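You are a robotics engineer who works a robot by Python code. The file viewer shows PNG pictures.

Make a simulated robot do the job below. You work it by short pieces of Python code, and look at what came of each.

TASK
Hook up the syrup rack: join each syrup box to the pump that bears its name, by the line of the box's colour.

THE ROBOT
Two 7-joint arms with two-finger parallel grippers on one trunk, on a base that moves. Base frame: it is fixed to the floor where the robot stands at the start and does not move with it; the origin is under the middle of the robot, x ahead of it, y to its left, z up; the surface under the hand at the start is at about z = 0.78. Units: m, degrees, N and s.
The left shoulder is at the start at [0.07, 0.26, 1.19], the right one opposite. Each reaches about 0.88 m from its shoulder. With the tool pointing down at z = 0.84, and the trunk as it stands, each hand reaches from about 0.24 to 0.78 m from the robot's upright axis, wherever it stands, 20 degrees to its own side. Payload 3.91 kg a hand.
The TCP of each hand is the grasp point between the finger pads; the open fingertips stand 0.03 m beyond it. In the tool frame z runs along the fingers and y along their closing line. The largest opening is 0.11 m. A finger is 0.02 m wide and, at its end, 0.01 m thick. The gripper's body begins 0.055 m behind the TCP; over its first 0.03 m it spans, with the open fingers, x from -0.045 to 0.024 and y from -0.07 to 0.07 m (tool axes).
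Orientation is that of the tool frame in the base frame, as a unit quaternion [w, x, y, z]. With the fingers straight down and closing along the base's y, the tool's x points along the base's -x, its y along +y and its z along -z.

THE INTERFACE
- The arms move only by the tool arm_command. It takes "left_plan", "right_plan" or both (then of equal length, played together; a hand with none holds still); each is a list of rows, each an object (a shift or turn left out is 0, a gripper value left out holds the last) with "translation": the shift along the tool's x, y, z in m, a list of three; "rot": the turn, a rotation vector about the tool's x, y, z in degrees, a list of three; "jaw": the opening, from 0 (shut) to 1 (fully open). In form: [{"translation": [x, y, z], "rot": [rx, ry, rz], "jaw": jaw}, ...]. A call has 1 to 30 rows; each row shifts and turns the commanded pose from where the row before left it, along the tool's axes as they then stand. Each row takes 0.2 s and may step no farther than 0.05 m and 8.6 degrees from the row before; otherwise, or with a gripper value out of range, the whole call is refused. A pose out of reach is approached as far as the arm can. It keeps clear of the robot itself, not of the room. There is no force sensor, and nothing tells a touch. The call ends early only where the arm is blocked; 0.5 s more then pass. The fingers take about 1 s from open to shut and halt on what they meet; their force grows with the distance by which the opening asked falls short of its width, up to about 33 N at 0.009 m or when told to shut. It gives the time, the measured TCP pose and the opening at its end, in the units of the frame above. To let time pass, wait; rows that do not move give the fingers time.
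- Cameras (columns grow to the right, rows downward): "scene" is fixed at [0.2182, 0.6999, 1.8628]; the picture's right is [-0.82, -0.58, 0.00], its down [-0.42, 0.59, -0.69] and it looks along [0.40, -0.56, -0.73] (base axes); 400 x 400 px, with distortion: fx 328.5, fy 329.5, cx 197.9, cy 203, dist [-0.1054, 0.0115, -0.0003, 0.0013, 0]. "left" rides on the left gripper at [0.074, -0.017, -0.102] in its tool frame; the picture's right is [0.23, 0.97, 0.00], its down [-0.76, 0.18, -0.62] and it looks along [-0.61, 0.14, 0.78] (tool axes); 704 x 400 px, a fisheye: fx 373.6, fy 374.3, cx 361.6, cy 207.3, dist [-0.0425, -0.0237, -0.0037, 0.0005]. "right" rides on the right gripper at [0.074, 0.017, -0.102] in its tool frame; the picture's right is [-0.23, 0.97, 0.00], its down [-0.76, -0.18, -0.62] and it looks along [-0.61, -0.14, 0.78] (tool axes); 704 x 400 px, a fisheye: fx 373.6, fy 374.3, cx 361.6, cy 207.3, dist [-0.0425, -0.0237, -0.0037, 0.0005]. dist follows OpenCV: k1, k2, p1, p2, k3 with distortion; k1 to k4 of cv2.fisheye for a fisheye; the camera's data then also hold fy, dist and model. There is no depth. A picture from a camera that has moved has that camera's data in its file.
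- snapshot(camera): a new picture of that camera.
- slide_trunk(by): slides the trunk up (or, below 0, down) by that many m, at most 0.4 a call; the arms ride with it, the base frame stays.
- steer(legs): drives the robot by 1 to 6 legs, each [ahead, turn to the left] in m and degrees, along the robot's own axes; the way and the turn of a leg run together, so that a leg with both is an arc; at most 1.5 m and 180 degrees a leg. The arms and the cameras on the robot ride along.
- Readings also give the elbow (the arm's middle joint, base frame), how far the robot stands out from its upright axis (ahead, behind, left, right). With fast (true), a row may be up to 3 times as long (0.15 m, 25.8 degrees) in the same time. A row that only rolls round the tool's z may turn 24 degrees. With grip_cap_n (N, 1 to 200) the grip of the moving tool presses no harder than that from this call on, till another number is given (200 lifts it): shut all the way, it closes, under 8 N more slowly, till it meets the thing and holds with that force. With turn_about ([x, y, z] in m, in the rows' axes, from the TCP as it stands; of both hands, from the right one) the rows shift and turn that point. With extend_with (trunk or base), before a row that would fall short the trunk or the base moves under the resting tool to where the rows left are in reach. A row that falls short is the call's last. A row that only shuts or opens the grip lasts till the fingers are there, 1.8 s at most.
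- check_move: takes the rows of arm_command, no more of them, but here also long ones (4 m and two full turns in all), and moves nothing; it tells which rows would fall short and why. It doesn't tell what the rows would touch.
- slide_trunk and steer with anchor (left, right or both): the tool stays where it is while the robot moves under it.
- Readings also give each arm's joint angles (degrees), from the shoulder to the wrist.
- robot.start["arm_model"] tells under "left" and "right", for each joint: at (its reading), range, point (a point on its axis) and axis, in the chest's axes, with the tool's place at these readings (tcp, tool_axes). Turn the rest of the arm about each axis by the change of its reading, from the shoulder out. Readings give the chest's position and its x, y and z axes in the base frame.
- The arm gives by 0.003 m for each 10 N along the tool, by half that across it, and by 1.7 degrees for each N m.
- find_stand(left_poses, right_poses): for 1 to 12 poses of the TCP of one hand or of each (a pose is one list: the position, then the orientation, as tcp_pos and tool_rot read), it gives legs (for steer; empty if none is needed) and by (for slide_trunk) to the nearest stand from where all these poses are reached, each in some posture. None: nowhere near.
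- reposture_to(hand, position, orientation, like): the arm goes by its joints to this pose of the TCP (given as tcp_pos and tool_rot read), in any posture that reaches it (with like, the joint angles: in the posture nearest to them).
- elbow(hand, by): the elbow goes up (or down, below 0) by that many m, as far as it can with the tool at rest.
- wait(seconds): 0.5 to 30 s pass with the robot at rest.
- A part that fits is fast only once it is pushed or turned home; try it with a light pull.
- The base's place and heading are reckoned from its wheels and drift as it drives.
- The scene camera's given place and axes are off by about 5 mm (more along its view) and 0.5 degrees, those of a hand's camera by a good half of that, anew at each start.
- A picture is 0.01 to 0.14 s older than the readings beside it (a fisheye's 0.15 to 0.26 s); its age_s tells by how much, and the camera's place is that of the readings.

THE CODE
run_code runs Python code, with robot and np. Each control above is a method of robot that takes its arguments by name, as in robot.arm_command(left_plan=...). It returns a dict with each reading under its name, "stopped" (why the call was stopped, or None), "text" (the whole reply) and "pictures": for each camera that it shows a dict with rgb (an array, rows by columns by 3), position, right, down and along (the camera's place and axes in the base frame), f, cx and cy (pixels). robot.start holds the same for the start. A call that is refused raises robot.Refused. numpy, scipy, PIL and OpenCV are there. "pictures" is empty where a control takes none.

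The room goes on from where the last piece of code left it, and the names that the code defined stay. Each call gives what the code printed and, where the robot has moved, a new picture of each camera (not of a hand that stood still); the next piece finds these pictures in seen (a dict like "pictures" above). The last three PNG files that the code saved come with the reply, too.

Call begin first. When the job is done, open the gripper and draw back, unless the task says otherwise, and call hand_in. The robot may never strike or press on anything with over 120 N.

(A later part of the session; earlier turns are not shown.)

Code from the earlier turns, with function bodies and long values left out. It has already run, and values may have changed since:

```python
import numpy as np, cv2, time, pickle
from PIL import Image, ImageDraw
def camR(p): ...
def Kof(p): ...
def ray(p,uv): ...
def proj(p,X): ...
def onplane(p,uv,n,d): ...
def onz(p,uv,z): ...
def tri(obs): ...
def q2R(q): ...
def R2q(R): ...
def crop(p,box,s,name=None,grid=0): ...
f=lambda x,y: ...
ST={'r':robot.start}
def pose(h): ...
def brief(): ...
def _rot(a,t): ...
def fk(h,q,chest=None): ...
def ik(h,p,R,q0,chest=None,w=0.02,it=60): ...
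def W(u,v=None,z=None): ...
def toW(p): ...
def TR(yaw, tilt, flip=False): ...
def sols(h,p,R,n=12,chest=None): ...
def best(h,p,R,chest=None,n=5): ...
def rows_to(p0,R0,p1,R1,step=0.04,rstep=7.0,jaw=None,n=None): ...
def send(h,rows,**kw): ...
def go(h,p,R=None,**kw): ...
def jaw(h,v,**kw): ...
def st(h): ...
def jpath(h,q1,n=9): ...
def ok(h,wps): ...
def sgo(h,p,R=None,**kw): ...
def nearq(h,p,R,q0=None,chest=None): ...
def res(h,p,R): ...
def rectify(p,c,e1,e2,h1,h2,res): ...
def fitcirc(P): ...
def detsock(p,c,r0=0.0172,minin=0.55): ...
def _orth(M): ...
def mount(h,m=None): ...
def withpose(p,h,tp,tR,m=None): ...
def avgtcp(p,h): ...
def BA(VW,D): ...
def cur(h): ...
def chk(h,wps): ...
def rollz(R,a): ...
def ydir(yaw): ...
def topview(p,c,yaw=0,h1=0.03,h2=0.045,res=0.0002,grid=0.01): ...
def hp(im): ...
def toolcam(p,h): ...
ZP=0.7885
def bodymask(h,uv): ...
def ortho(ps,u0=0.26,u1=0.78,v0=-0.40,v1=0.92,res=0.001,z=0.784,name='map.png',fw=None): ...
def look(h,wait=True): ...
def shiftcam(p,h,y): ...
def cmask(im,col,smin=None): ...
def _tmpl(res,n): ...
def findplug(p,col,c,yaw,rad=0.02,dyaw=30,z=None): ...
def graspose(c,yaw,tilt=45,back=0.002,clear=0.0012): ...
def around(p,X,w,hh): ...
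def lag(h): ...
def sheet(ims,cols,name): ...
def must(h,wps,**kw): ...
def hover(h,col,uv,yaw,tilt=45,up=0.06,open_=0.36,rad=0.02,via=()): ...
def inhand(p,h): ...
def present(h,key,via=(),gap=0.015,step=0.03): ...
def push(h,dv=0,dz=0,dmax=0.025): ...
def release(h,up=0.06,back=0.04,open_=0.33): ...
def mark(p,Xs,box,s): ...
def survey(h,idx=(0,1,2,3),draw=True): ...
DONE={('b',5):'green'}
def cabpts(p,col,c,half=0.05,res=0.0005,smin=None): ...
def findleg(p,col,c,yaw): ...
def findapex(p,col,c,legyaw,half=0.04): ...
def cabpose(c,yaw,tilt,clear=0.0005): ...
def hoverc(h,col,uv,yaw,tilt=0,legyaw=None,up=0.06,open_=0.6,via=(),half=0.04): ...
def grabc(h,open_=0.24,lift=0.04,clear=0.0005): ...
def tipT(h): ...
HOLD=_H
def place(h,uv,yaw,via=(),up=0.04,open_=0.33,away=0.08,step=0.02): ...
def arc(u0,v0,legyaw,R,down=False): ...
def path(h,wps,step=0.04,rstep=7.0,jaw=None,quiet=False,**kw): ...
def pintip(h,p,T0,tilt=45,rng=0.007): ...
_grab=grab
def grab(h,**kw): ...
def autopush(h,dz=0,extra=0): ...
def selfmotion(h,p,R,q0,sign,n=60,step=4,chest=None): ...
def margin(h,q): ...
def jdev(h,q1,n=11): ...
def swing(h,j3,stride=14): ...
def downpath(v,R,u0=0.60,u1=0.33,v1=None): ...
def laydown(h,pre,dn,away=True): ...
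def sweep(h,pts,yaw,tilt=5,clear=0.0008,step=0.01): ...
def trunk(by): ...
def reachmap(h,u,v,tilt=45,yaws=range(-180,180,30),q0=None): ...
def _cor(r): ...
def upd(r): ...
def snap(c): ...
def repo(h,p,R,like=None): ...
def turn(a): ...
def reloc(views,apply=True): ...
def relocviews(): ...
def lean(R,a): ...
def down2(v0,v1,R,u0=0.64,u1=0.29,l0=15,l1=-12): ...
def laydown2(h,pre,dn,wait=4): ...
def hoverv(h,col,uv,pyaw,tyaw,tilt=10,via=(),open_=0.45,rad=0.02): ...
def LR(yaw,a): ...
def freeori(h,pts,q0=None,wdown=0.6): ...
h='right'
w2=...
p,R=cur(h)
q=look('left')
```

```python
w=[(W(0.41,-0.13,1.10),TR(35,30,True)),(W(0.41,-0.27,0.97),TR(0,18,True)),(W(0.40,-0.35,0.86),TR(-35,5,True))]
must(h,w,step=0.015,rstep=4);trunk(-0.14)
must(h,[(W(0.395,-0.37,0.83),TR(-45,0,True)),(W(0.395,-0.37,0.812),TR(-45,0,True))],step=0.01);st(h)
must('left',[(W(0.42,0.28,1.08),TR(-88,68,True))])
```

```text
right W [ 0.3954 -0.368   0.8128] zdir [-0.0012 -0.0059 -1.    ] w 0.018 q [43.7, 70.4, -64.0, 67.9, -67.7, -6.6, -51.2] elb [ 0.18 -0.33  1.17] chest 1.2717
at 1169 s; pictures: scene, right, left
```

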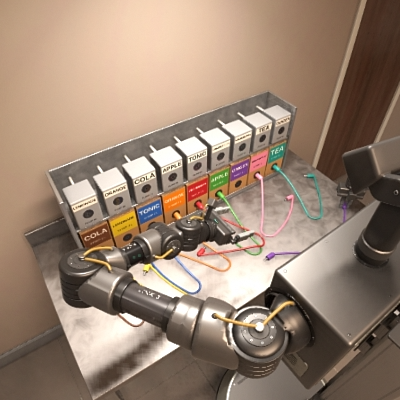

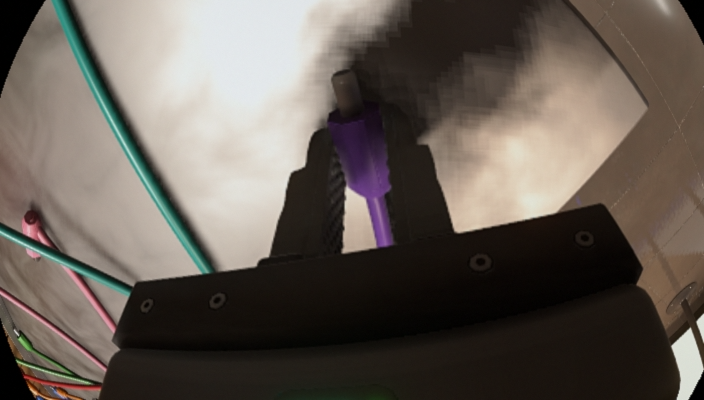

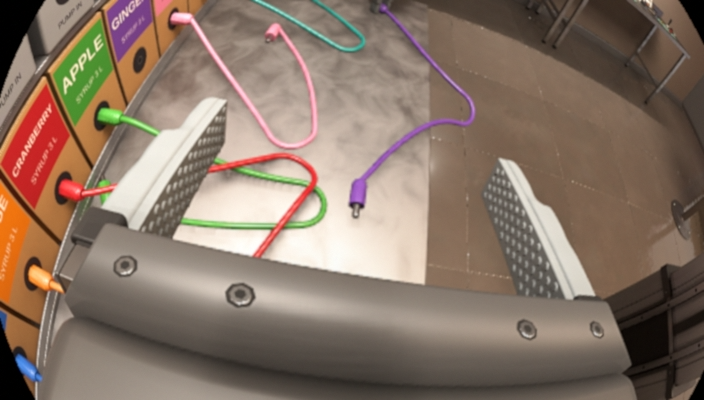

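```python
jaw(h,0.33);upd(robot.wait(seconds=1));a=look('left');p,R=cur(h);go(h,p+[0,0,0.08],R,step=0.02)
c=onz(a,(357,193),ZP)[0];print(toW(c),toW(onz(a,(355,217),ZP)[0]))
must('left',[(W(0.52,0.58,1.05),TR(-20,35,True))])
hover(h,'purple',toW(c)[:2],88,via=[(W(0.40,-0.2,0.98),TR(0,20,True)),(W(0.40,0.0,0.95),TR(60,38,True))],open_=0.4);HOLD[h]['im'][0].save('hov.png');st(h)
```

```text
[0.384  0.0945 0.7885] [0.3821 0.1286 0.7885]
plug [0.3821 0.0963 0.7885] 90.0 0.79
right W [0.3828 0.0793 0.8676] zdir [ 0.0207  0.7026 -0.7113] w 0.0442 q [39.5, 56.0, -65.1, 114.6, -48.6, -0.7, -136.5] elb [ 0.22 -0.28  1.1 ] chest 1.271
at 1181 s; pictures: scene, right, left, hov.png
```

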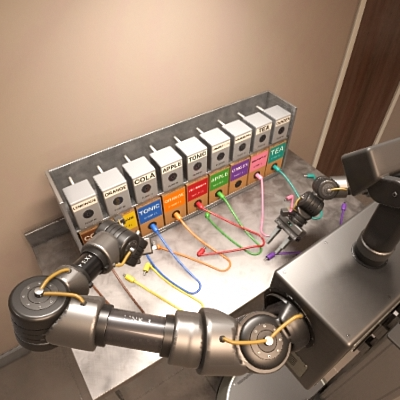

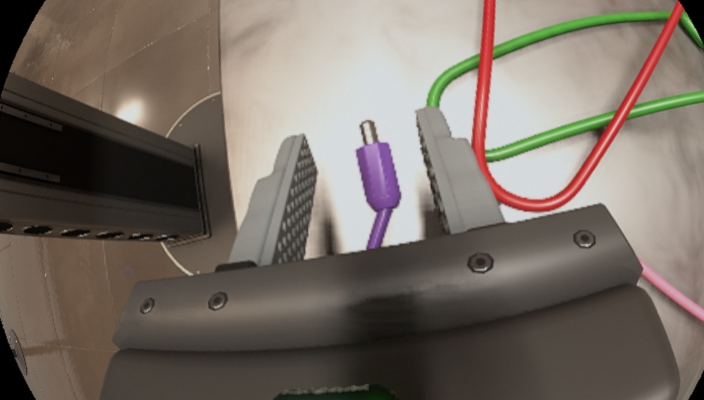

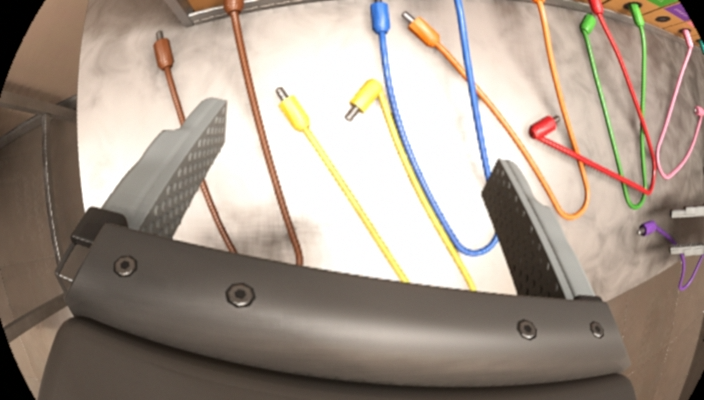

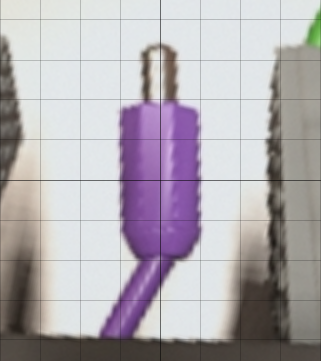

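```python
jaw(h,0.28);grab(h,lift=0.06)
present(h,('b',6),via=[(W(0.45,0.02,0.95),TR(55,45,True)),(W(0.58,-0.01,0.93),TR(10,45,True))],step=0.02);st(h)
```

```text
grip w 0.0183 lag [-2.2  0.8  0.5] centre in tool [-0.0007 -0.0011  0.0276] dyaw -2.5 score 0.79
lifted w 0.0183
tip [0.0222 0.     0.0505] shift [ 0.2 -0.7  0.2]
w 0.0181 lag [-0.5 -0.1  1.1] socket seen [-0.   0.6 -0. ] tip-socket [-15.3  -0.5   1.7]
right W [ 0.6655 -0.0136  0.8719] zdir [ 0.7071 -0.0021 -0.7071] w 0.0181 q [46.9, 39.0, -60.5, 85.9, -29.9, -48.5, -90.3] elb [ 0.3  -0.2   1.07] chest 1.2723
at 1191 s; pictures: scene, right, grab.png, pre.png
```

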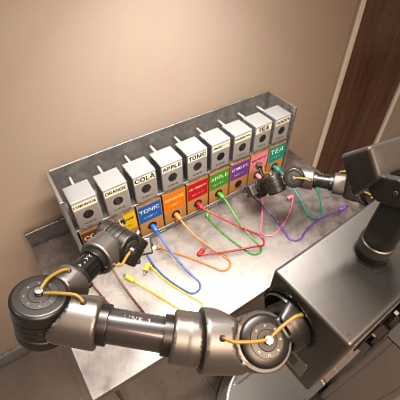

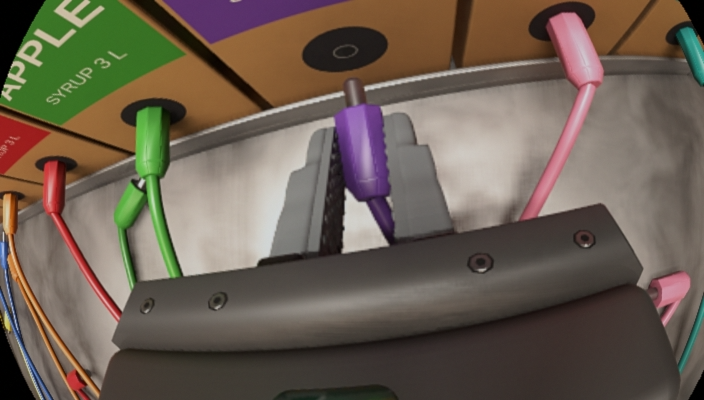

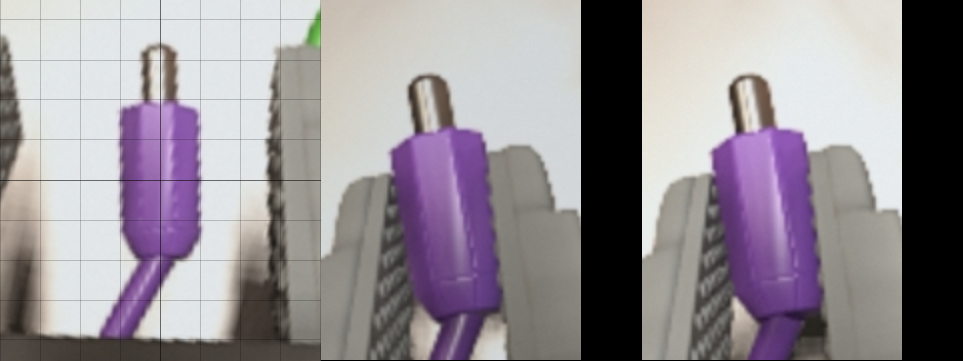

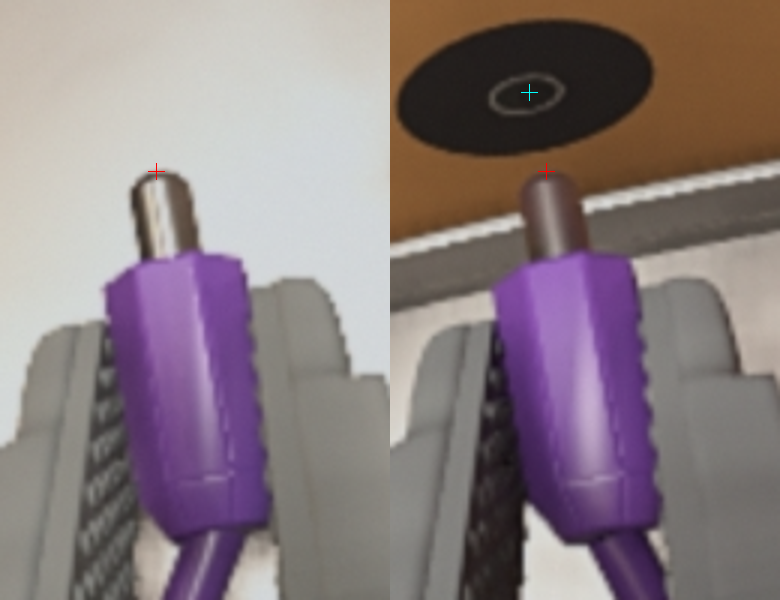

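```python
autopush(h)
```

```text
dv 1.1
at 10 mm lag [-1.5  0.4 -1. ]
pushed lag [-6.8 -0.7 -1.3] depth 18.2 | pulled lag [ 1.3 -0.8 -1.6] depth 18.1 w 0.0181
at 1198 s; pictures: scene, right, push.png
```

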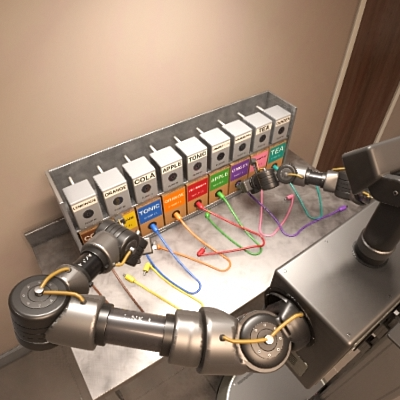

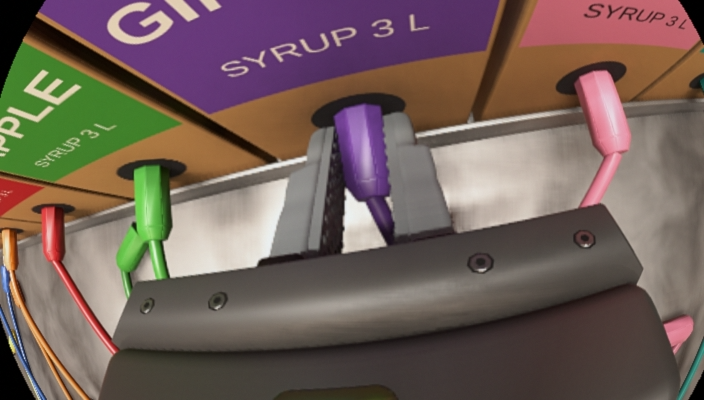

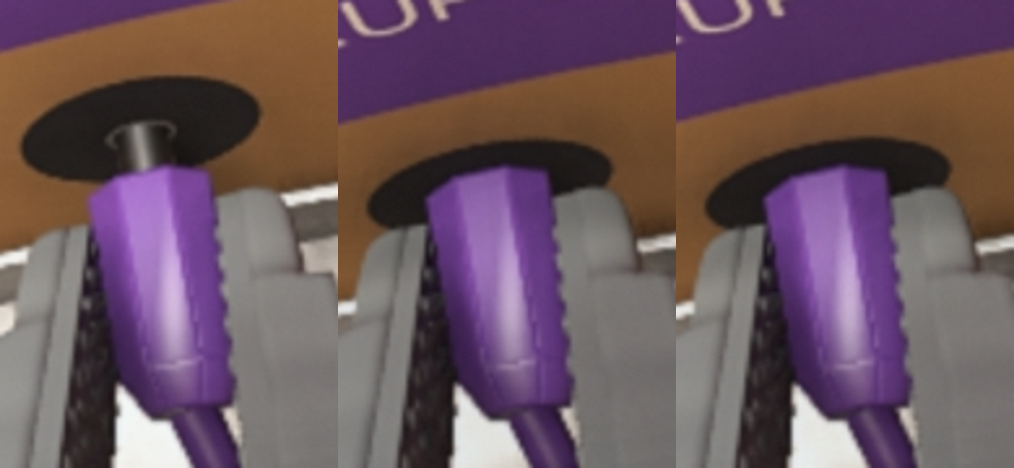

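```python
release(h);go(h,W(0.58,-0.02,1.02),TR(0,40,True));swing(h,-105);survey('right',(0,1,2,3),False);survey('left',(3,2,1,0))
```

```text
at 1219 s; pictures: scene, right, left, map.png
```

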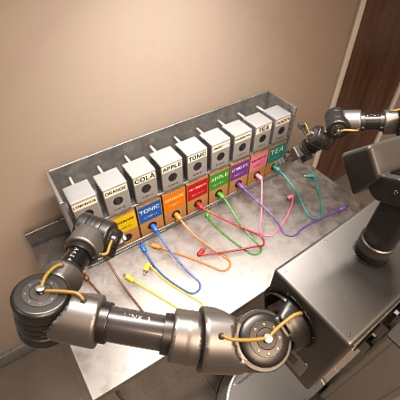

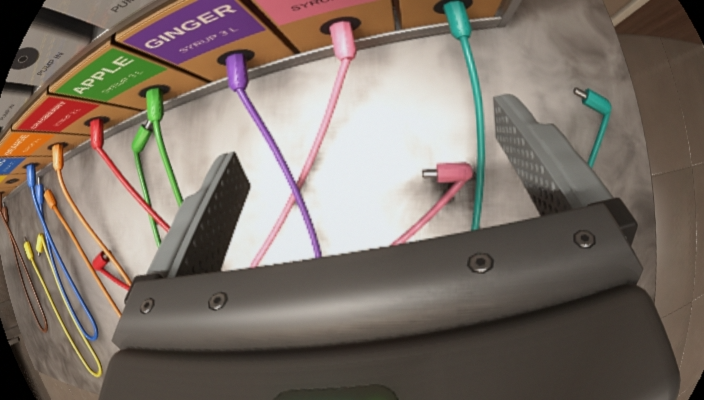

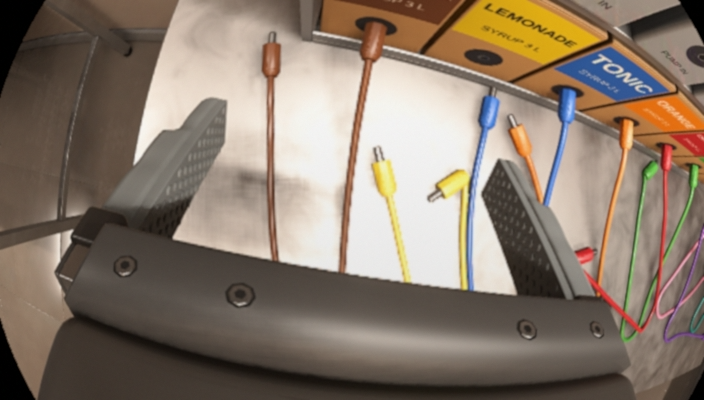

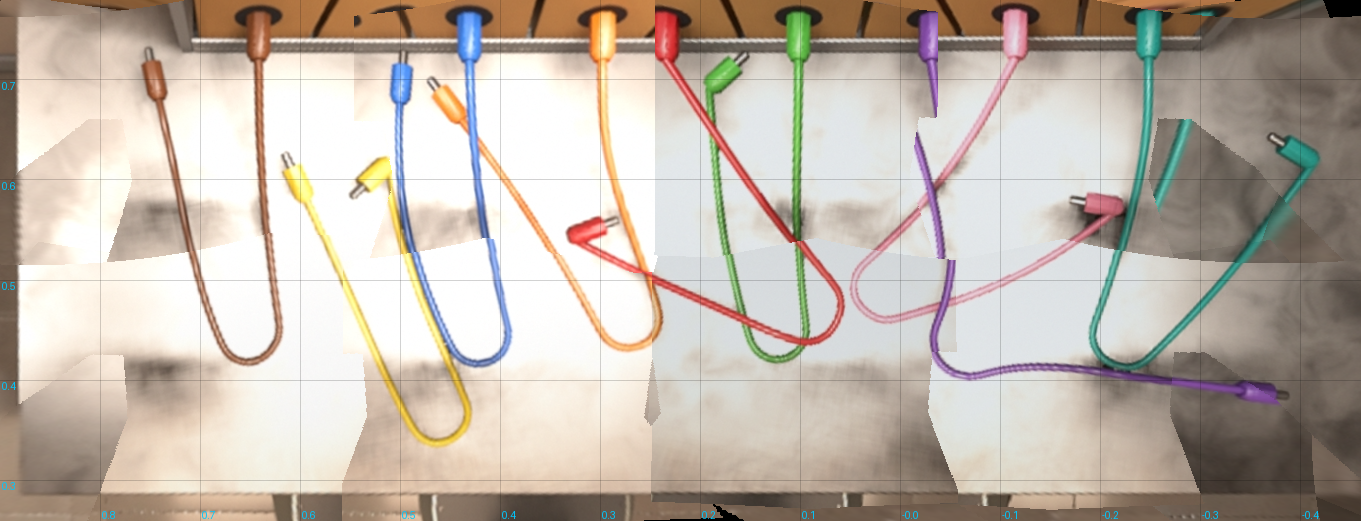

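```python
h='right'
hoverc(h,'red',(0.52,0.29),64,40,via=[(W(0.50,0.12,0.98),TR(40,35,True))],open_=0.45);st(h)
```

```text
cable [0.523  0.2887 0.783 ] 63.1
right W [0.5125 0.2801 0.8697] zdir [ 0.2838  0.5791 -0.7642] w 0.0499 q [78.5, 20.1, -115.7, 98.1, -20.2, -20.2, -89.0] elb [ 0.41 -0.08  1.19] chest 1.2707
at 1222 s; pictures: scene, right, hov.png
```

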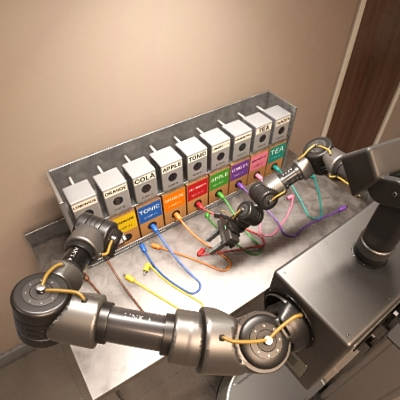

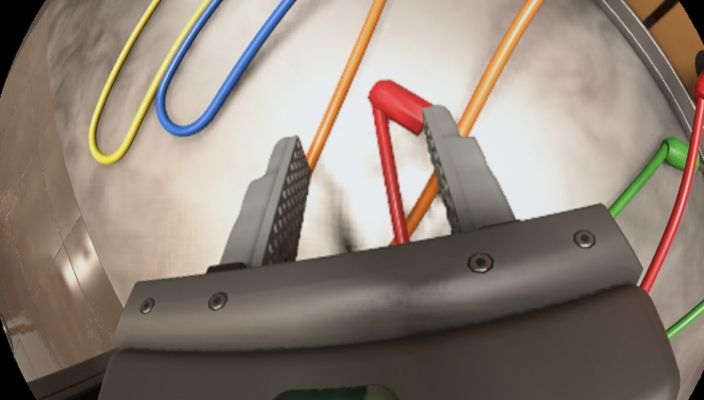

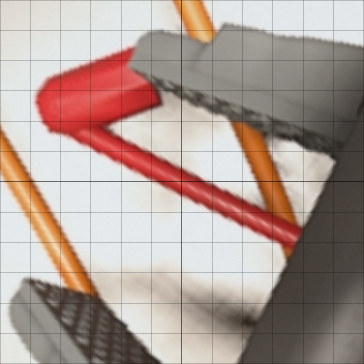

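```python
H=HOLD[h];H['c']=H['c']-0.003*ydir(H['yaw'])+0.0008*ydir(H['yaw']+90);grabc(h,open_=0.15,lift=0.04,clear=0.002)
assert ST['r']['right_gripper_width']>0.005
R=TR(85,40,True)
must(h,[(W(0.47,0.31,0.90),TR(75,40,True)),(W(0.375,0.33,0.89),R)],step=0.015,rstep=4);upd(robot.wait(seconds=1.5))
must(h,[(W(0.372,0.30,0.85),R),(W(0.37,0.26,0.82),R),(W(0.37,0.21,0.812),R)],step=0.012);a=look(h);jaw(h,0.2);go(h,W(0.38,0.21,0.89),R,step=0.02)
go(h,W(0.39,0.25,0.92),R,jaw=0.7);crop(a,(200,0,550,260),2,'r.png')
```

```text
lag [ 1.1  0.2 -0.4] w 0.0066 0.0066
at 1242 s; pictures: scene, right, grab.png, r.png
```

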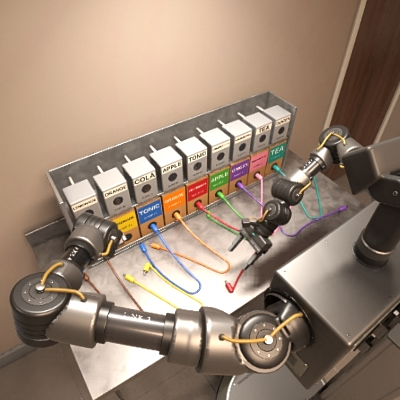

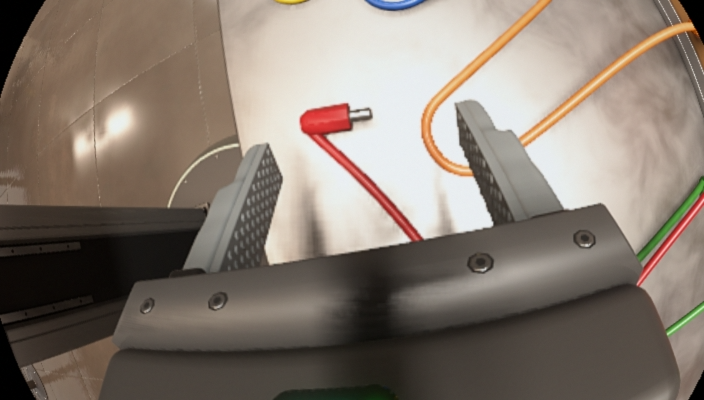

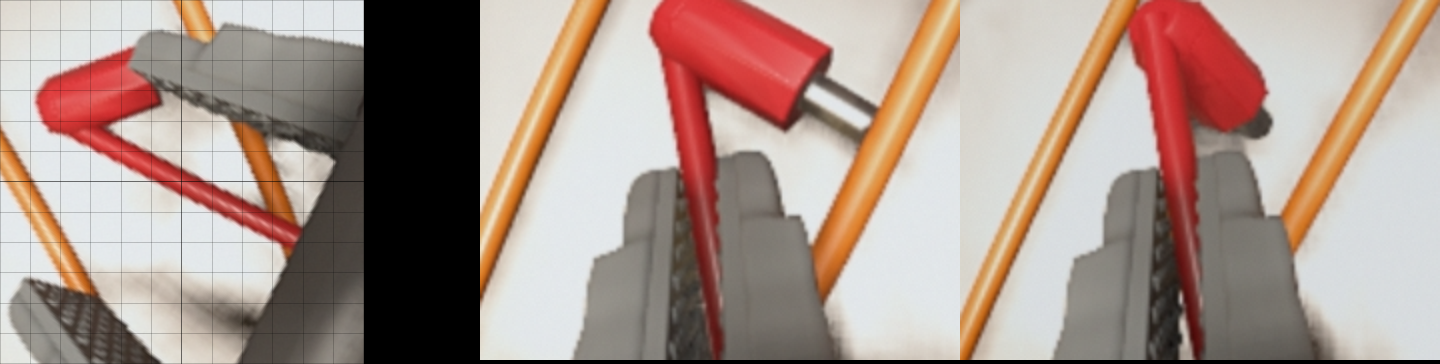

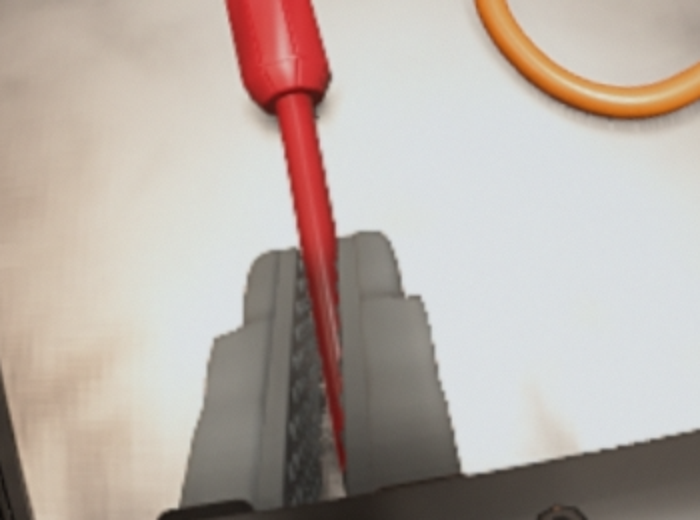

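```python
lib28 = r'''
def pingrab(h,f=0.0295,open_=0.17,clear=0.002,dy=0.0):
    H=HOLD[h];c=H['c']+f*ydir(H['pyaw'])+dy*ydir(H['pyaw']+90);P,R=cabpose(c,H['yaw'],H['tilt'],clear)
    must(h,[(P+[0,0,0.03],R)],jaw=open_,step=0.02);upd(robot.wait(seconds=0.5));must(h,[(P,R)],step=0.008);l=lag(h);jaw(h,0);print('lag',l,'w',ST['r'][h+'_gripper_width'])
    H['f']=f;H['clear']=clear;H['rear']=H['c']-0.019*ydir(H['pyaw']);H['P']=P
def pinpose(h,rear,pyaw,up=0.0):
    H=HOLD[h];c=np.array(rear)+(0.019+H['f'])*ydir(pyaw);P,R=cabpose(c,H['yaw']+pyaw-H['pyaw'],H['tilt'],H['clear']);return P+[0,0,up],R
def spin(h,pyaw,rear=None,up=0.004,n=None,open_=0.2):
    H=HOLD[h];r0=H['rear'];r1=r0 if rear is None else W(rear[0],rear[1],ZP);n=n or max(2,int(abs(pyaw-H['pyaw'])/15))
    w=[pinpose(h,r0,H['pyaw'],up)]+[pinpose(h,r0+(r1-r0)*s,H['pyaw']+(pyaw-H['pyaw'])*s,up) for s in np.linspace(0,1,n+1)[1:]]+[pinpose(h,r1,pyaw,0.0003)]
    must(h,w,step=0.012,rstep=6);jaw(h,open_);p,R=cur(h);must(h,[(p+[0,0,0.07],R)],step=0.02)
'''
open('lib28.py','w').write(lib28); exec(lib28)
q=look(h,False);c=onz(q,(326,119),ZP)[0];d=toW(onz(q,(372,113),ZP)[0]-c);yw=np.degrees(np.arctan2(d[1],d[0]));print(toW(c),yw)
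hoverv(h,'red',toW(c)[:2],yw,yw,0);st(h)
```

```text
[0.3602 0.3167 0.7885] -10.270458390681869
plug [0.3602 0.3152 0.7885] -9.0 0.8
right W [0.3814 0.3128 0.8793] zdir [ 0.0026 -0.0058 -1.    ] w 0.05 q [86.0, -8.1, -112.4, 97.1, -69.1, -6.6, 26.4] elb [0.43 0.1  1.23] chest 1.2699
at 1245 s; pictures: scene, right, hov.png
```

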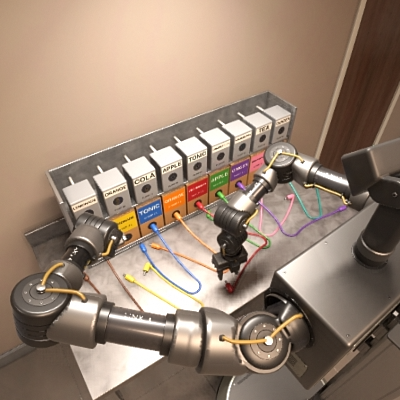

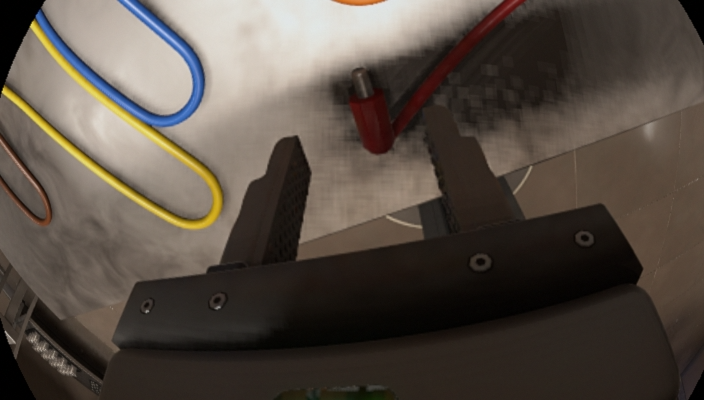

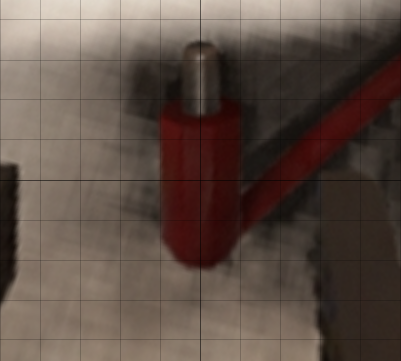

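```python
pingrab(h);spin(h,100,rear=(0.345,0.315))
hover(h,'red',(0.342,0.334),100,open_=0.4,rad=0.03);HOLD[h]['im'][0].save('hov.png');st(h)
```

```text
lag [ 2.2 -1.  -0.9] w 0.0077
plug [0.3408 0.3352 0.7885] 102.0 0.9
right W [0.3434 0.3177 0.8681] zdir [-0.1227  0.6942 -0.7093] w 0.0436 q [65.8, 22.0, -104.4, 110.5, -30.2, -12.9, -118.8] elb [ 0.39 -0.1   1.12] chest 1.2716
at 1259 s; pictures: scene, right, hov.png
```

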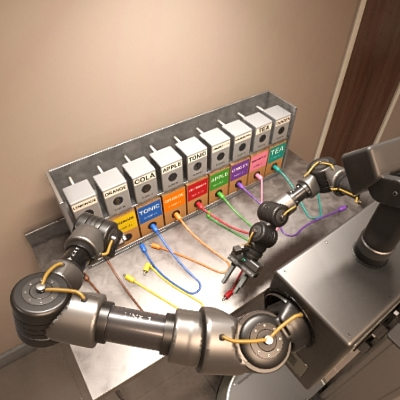

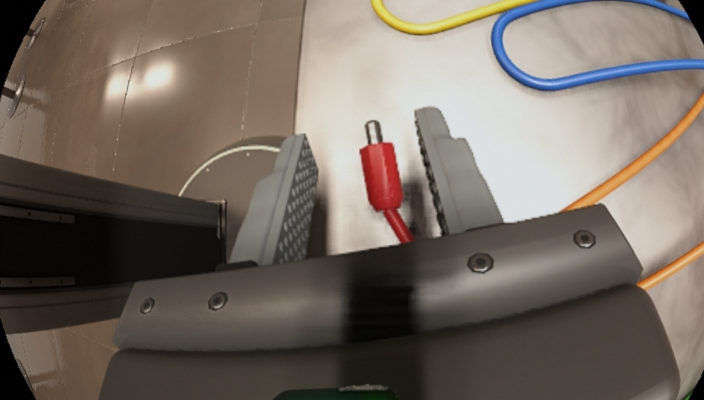

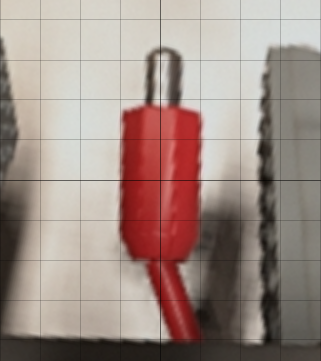

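```python
jaw(h,0.32);grab(h,lift=0.06)
present(h,('p',6),via=[(W(0.43,0.25,1.04),TR(70,45,True)),(W(0.56,0.04,1.10),TR(20,45,True))],step=0.02);st(h)
```

```text
grip w 0.0182 lag [ 1.   0.5 -0.3] centre in tool [-0.0015 -0.0009  0.0264] dyaw -1.0 score 0.86
lifted w 0.0182
tip [ 0.0211 -0.0001  0.049 ] shift [-0.1 -0.8 -0.1]
w 0.0183 lag [ 0.8 -1.  -0.2] socket seen [0.  0.5 0.1] tip-socket [-15.   -1.6   0.2]
right W [ 0.6691 -0.0154  1.0747] zdir [ 0.7098 -0.0004 -0.7044] w 0.0183 q [96.1, 43.6, -99.2, 100.1, -56.9, -33.6, -40.2] elb [ 0.36 -0.22  1.3 ] chest 1.2721
at 1273 s; pictures: scene, right, grab.png, pre.png
```

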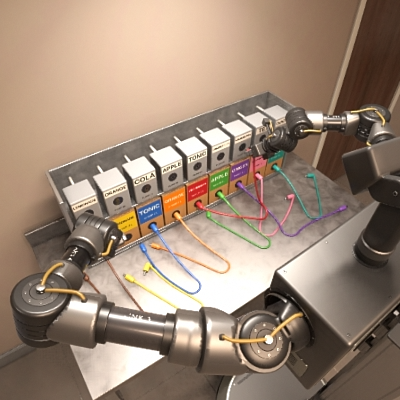

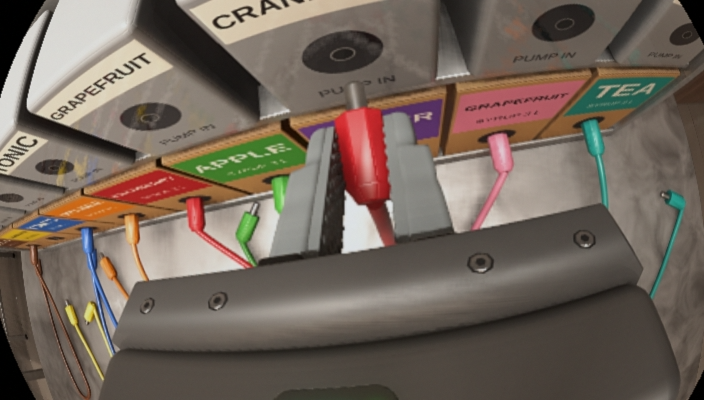

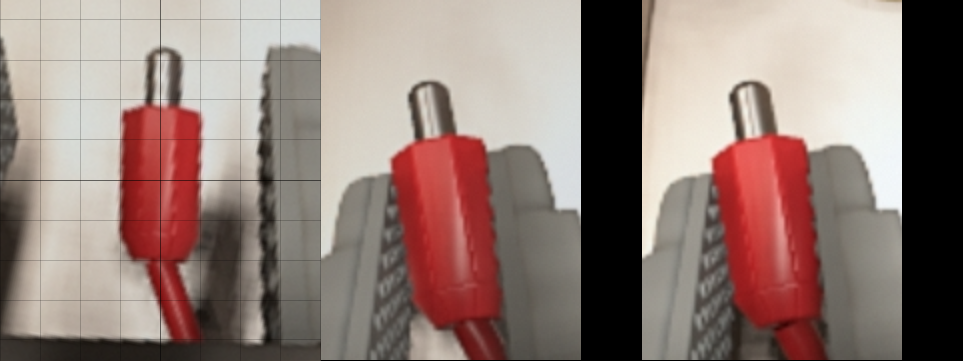

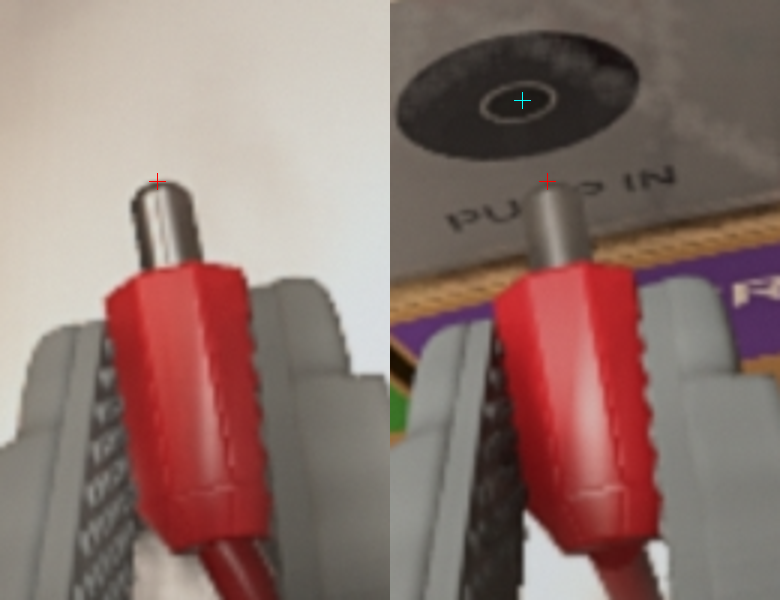

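```python
h='right'
print(autopush(h))
```

```text
dv 1.4
at 10 mm lag [-3.4 -0.4 -2. ]
pushed lag [-6.6 -0.5  0.2] depth 18.4 | pulled lag [ 2.1 -1.2 -2. ] depth 18.9 w 0.0183
True
at 1279 s; pictures: scene, right, push.png
```

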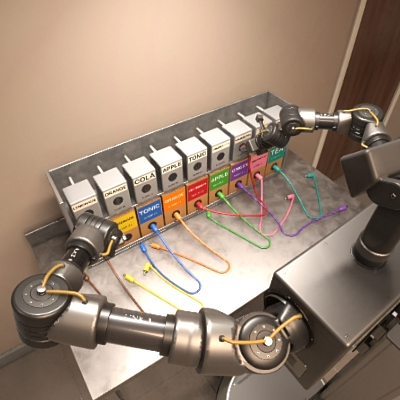

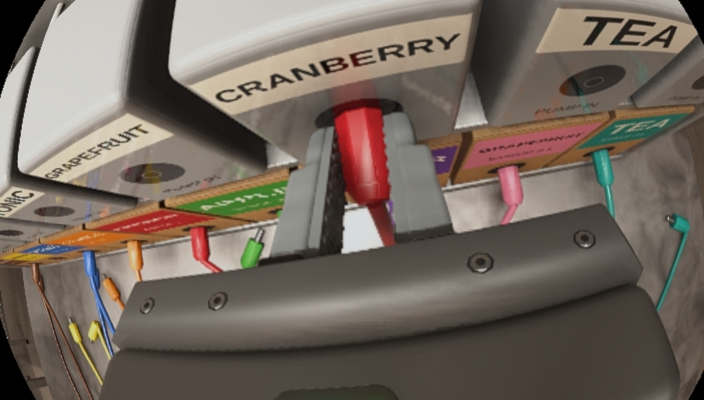

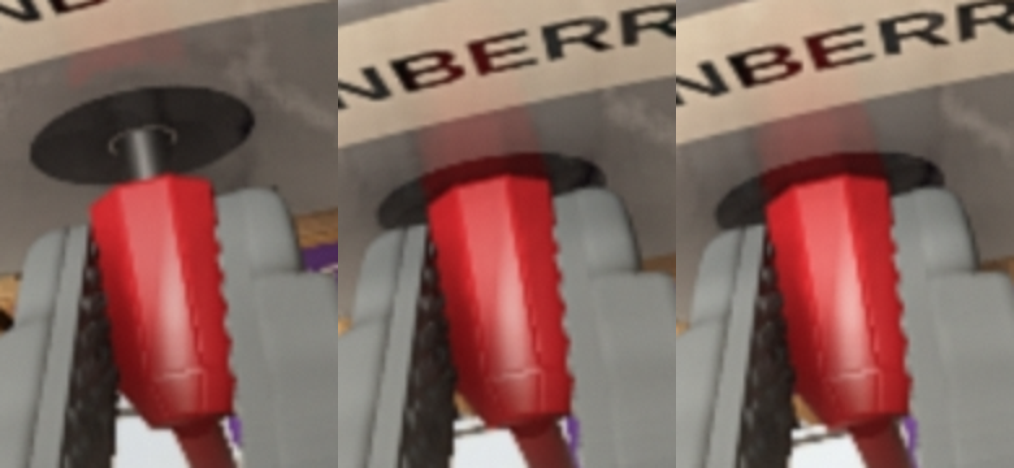

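```python
release(h)
print(DONE)
import inspect,glob
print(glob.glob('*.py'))
```

```text
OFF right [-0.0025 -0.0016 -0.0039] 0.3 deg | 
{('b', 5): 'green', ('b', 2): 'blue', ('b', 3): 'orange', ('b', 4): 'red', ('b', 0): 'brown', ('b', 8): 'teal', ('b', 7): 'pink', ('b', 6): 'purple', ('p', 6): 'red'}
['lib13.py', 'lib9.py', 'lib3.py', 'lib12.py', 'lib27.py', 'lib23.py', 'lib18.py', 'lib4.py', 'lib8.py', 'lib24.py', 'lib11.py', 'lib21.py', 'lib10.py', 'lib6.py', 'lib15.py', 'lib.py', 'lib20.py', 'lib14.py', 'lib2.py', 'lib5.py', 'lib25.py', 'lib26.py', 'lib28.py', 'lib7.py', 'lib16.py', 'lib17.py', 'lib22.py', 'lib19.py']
at 1282 s; pictures: scene, right
```

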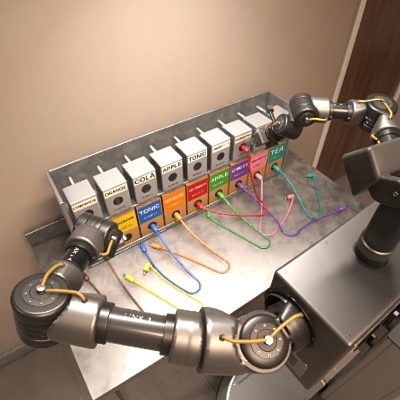

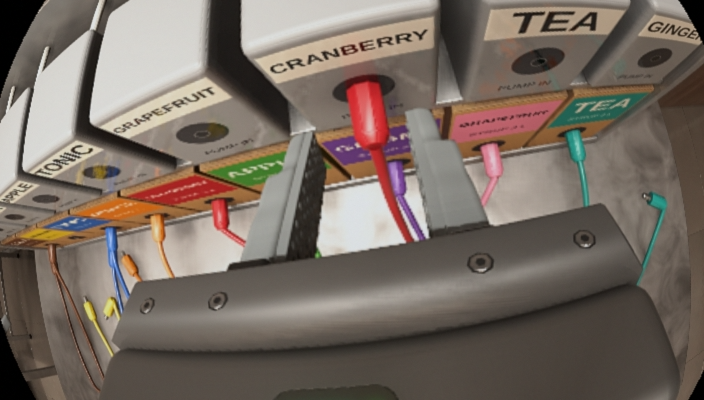

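```python
import re
src={}
files=sorted(glob.glob('lib*.py'),key=lambda s:int(re.sub(r'\D','',s) or 0))
import ast
for f in files:
    t=open(f).read()
    try:
        tree=ast.parse(t)
    except Exception as e:
        print(f,e); continue
    for n in tree.body:
        if isinstance(n,ast.FunctionDef):
            src[n.name]=(f,ast.get_source_segment(t,n))
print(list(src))
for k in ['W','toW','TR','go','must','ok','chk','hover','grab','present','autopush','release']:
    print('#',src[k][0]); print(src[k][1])
```

```text
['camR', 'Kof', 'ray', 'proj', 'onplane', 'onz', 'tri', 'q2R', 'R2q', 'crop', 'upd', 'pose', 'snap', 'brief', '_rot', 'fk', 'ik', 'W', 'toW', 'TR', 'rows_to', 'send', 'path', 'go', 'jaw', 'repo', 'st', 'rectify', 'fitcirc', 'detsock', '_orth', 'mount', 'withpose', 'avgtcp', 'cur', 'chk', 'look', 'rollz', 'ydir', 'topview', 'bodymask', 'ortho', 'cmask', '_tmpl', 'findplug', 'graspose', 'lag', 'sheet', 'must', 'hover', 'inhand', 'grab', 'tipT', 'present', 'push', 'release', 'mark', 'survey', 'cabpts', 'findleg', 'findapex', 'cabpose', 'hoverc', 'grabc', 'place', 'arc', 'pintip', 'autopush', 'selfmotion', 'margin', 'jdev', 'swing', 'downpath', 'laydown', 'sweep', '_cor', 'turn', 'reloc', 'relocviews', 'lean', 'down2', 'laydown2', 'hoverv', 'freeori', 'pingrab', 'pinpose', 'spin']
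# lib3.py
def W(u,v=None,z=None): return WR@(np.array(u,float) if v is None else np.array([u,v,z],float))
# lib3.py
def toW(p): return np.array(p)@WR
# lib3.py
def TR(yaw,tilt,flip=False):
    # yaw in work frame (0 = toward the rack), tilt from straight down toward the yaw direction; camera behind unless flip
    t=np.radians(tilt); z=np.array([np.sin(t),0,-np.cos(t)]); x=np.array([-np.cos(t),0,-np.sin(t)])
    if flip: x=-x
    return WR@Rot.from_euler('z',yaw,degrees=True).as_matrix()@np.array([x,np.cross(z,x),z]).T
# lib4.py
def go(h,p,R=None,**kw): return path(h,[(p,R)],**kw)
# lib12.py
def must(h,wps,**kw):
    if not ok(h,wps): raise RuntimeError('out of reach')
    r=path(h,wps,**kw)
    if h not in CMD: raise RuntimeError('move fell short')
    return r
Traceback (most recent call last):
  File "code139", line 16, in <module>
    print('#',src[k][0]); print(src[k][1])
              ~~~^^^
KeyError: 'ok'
at 1282 s; pictures: none, as the robot has not moved
```

```python
for k in ['path','chk','hover','graspose','cabpose','rows_to','send']:
    if k in src: print('#',src[k][0]); print(src[k][1])
t=open('lib12.py').read(); i=t.find('def grab'); print(t[i:i+900])
for f in files:
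    t=open(f).read()
    for nm in ['def _grab','def trunk','def sgo','def reachmap','def ok']:
        i=t.find(nm)
        if i>=0: print(f,t[i:i+700])
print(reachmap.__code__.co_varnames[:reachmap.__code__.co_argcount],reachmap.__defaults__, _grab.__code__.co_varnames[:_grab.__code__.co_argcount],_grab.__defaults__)
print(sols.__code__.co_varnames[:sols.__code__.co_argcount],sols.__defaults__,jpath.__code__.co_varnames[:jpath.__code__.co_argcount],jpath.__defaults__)
st('left');st('right')
```

```text
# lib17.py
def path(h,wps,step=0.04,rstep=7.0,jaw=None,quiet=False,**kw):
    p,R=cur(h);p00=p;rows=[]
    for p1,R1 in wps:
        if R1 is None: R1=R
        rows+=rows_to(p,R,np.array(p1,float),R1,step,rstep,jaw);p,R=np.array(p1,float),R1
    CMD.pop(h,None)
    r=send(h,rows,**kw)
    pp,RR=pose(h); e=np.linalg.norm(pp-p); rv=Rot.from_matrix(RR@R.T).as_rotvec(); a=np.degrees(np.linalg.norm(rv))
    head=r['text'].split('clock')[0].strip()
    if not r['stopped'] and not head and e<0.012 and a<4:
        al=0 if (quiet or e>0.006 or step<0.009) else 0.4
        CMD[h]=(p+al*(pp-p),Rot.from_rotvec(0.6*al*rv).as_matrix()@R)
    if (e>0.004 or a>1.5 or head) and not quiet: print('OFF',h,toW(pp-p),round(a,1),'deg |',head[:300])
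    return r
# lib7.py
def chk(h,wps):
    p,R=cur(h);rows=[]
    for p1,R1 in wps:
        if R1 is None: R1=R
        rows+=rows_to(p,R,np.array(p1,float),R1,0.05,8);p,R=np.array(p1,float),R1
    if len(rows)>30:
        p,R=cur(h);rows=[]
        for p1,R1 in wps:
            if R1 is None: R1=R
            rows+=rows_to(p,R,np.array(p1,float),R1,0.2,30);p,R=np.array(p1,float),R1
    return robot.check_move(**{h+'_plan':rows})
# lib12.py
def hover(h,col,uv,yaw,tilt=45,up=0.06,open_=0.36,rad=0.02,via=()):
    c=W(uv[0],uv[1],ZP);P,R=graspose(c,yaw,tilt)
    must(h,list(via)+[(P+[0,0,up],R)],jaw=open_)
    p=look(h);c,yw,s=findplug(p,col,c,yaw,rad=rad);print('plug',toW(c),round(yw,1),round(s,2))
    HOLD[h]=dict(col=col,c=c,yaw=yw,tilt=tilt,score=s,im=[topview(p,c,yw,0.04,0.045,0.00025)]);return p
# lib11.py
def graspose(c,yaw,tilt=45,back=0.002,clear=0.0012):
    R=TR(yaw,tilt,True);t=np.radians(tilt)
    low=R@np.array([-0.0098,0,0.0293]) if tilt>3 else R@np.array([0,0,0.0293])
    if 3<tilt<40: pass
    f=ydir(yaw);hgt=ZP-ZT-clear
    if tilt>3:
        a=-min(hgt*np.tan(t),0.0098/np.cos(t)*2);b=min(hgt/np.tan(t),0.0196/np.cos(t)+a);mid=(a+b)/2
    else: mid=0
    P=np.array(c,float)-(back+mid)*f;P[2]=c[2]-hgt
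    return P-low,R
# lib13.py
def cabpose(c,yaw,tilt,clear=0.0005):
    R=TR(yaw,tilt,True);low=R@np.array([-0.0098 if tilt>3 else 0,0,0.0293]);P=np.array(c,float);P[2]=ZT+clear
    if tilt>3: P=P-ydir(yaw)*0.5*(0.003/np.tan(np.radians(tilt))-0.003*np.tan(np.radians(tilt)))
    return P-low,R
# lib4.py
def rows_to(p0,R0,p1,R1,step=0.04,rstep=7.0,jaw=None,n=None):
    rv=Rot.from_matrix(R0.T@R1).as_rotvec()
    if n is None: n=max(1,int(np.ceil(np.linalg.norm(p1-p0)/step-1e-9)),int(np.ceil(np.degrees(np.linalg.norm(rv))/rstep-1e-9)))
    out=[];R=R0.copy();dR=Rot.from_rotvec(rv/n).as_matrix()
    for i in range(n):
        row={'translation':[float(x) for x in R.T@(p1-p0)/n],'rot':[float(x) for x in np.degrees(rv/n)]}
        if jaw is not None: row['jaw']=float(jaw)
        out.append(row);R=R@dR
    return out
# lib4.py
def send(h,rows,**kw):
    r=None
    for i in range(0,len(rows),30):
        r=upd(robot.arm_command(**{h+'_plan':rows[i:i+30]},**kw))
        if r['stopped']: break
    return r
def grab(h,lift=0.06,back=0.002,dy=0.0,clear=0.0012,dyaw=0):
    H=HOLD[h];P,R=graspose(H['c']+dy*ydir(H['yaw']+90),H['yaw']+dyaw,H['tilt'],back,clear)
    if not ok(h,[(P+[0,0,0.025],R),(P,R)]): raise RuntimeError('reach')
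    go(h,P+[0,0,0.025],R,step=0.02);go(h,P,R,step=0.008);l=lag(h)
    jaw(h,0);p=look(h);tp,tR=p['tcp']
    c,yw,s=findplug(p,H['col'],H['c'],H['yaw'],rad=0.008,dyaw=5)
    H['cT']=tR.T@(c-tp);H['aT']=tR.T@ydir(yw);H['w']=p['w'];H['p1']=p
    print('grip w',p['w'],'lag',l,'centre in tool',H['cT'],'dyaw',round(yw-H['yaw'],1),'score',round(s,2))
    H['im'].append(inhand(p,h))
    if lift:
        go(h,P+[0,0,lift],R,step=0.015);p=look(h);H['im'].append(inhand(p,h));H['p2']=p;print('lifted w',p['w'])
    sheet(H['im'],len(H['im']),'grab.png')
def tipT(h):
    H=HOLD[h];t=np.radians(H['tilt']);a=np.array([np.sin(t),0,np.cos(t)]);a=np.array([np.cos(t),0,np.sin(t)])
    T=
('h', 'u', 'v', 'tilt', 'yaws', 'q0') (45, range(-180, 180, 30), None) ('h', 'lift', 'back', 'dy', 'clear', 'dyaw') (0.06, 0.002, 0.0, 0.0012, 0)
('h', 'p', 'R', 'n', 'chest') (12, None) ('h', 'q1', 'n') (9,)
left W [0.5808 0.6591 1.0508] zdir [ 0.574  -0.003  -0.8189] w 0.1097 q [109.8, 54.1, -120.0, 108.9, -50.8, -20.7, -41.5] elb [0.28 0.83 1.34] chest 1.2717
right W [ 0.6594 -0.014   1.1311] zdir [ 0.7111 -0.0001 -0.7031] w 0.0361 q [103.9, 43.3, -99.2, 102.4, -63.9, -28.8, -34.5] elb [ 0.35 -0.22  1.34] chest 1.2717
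at 1282 s; pictures: none, as the robot has not moved
```

```python
h='right'
MAPV={}
must(h,[(W(0.58,0.02,1.14),TR(0,35,True)),(W(0.56,0.14,1.08),TR(0,30,True))],jaw=1.0)
MAPV[(h,0)]=look(h)
must(h,[(W(0.44,0.08,1.06),TR(0,15,True))]);MAPV[(h,1)]=look(h)
must(h,[(W(0.44,-0.16,1.05),TR(0,15,True))]);MAPV[(h,2)]=look(h)
must(h,[(W(0.57,-0.17,1.06),TR(0,35,True))]);MAPV[(h,3)]=look(h)
ortho(list(MAPV.values()),v0=-0.46,v1=0.5)
Image.fromarray(MAPV[(h,0)]['rgb']).save('a.png')
```

```text
at 1290 s; pictures: scene, right, map.png, a.png
```

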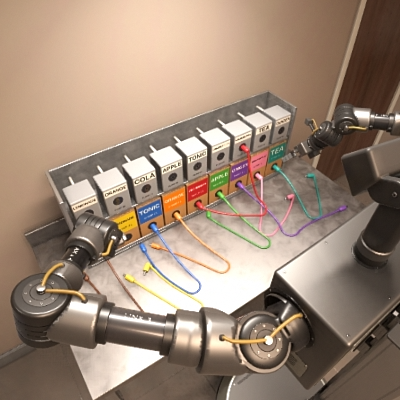

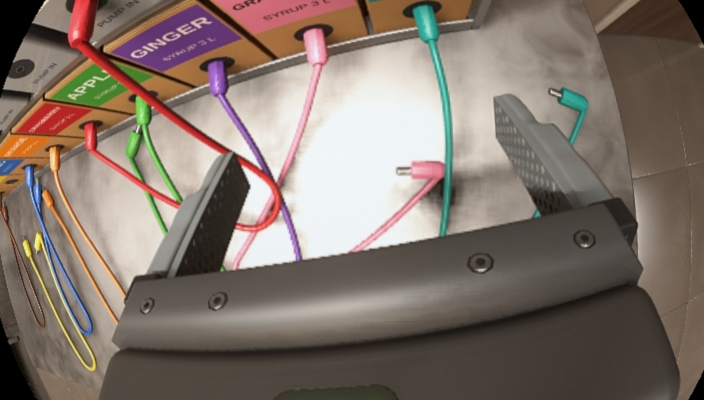

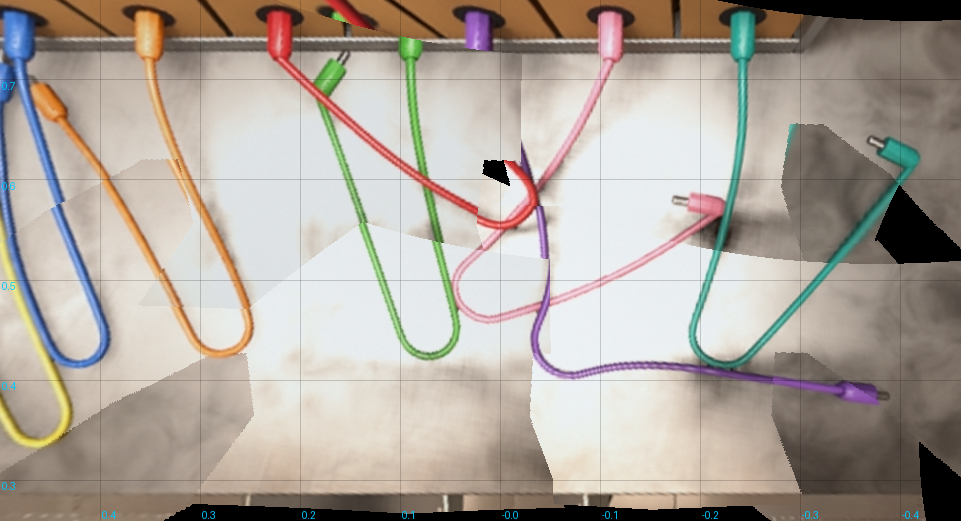

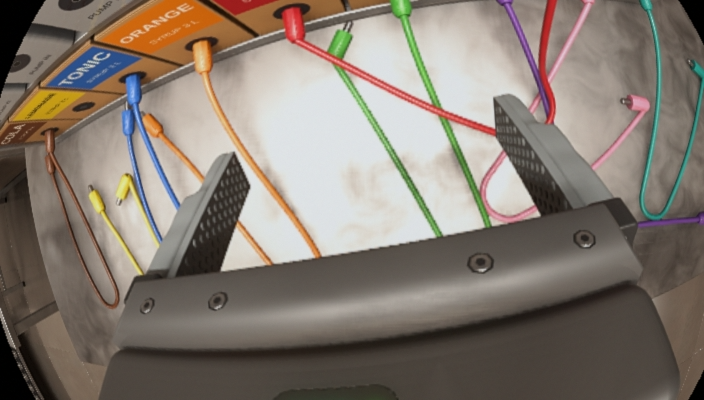

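```python
must(h,[(W(0.47,-0.12,1.05),TR(0,20,True)),(W(0.47,0.12,1.02),TR(10,15,True))],jaw=0.4)
p=hoverc(h,'green',(0.585,0.147),20,tilt=15,open_=0.4)
st(h)
reachmap('left',0.655,0.21,45,range(-90,40,15))
```

```text
cable [0.5834 0.1483 0.783 ] 18.9
right W [0.5826 0.1462 0.8706] zdir [ 0.2433  0.0859 -0.9661] w 0.0439 q [87.8, 16.2, -119.8, 84.5, -50.0, -10.9, -40.9] elb [ 0.43 -0.06  1.25] chest 1.2757
left 0.655 0.21 -90:- -75:16(j3 -114) -60:24(j3 -95) -45:26(j3 -90) -30:24(j3 -87) -15:20(j3 -86) 0:14(j3 -84) 15:5(j3 -80) 30:-
at 1295 s; pictures: scene, right, hov.png
```

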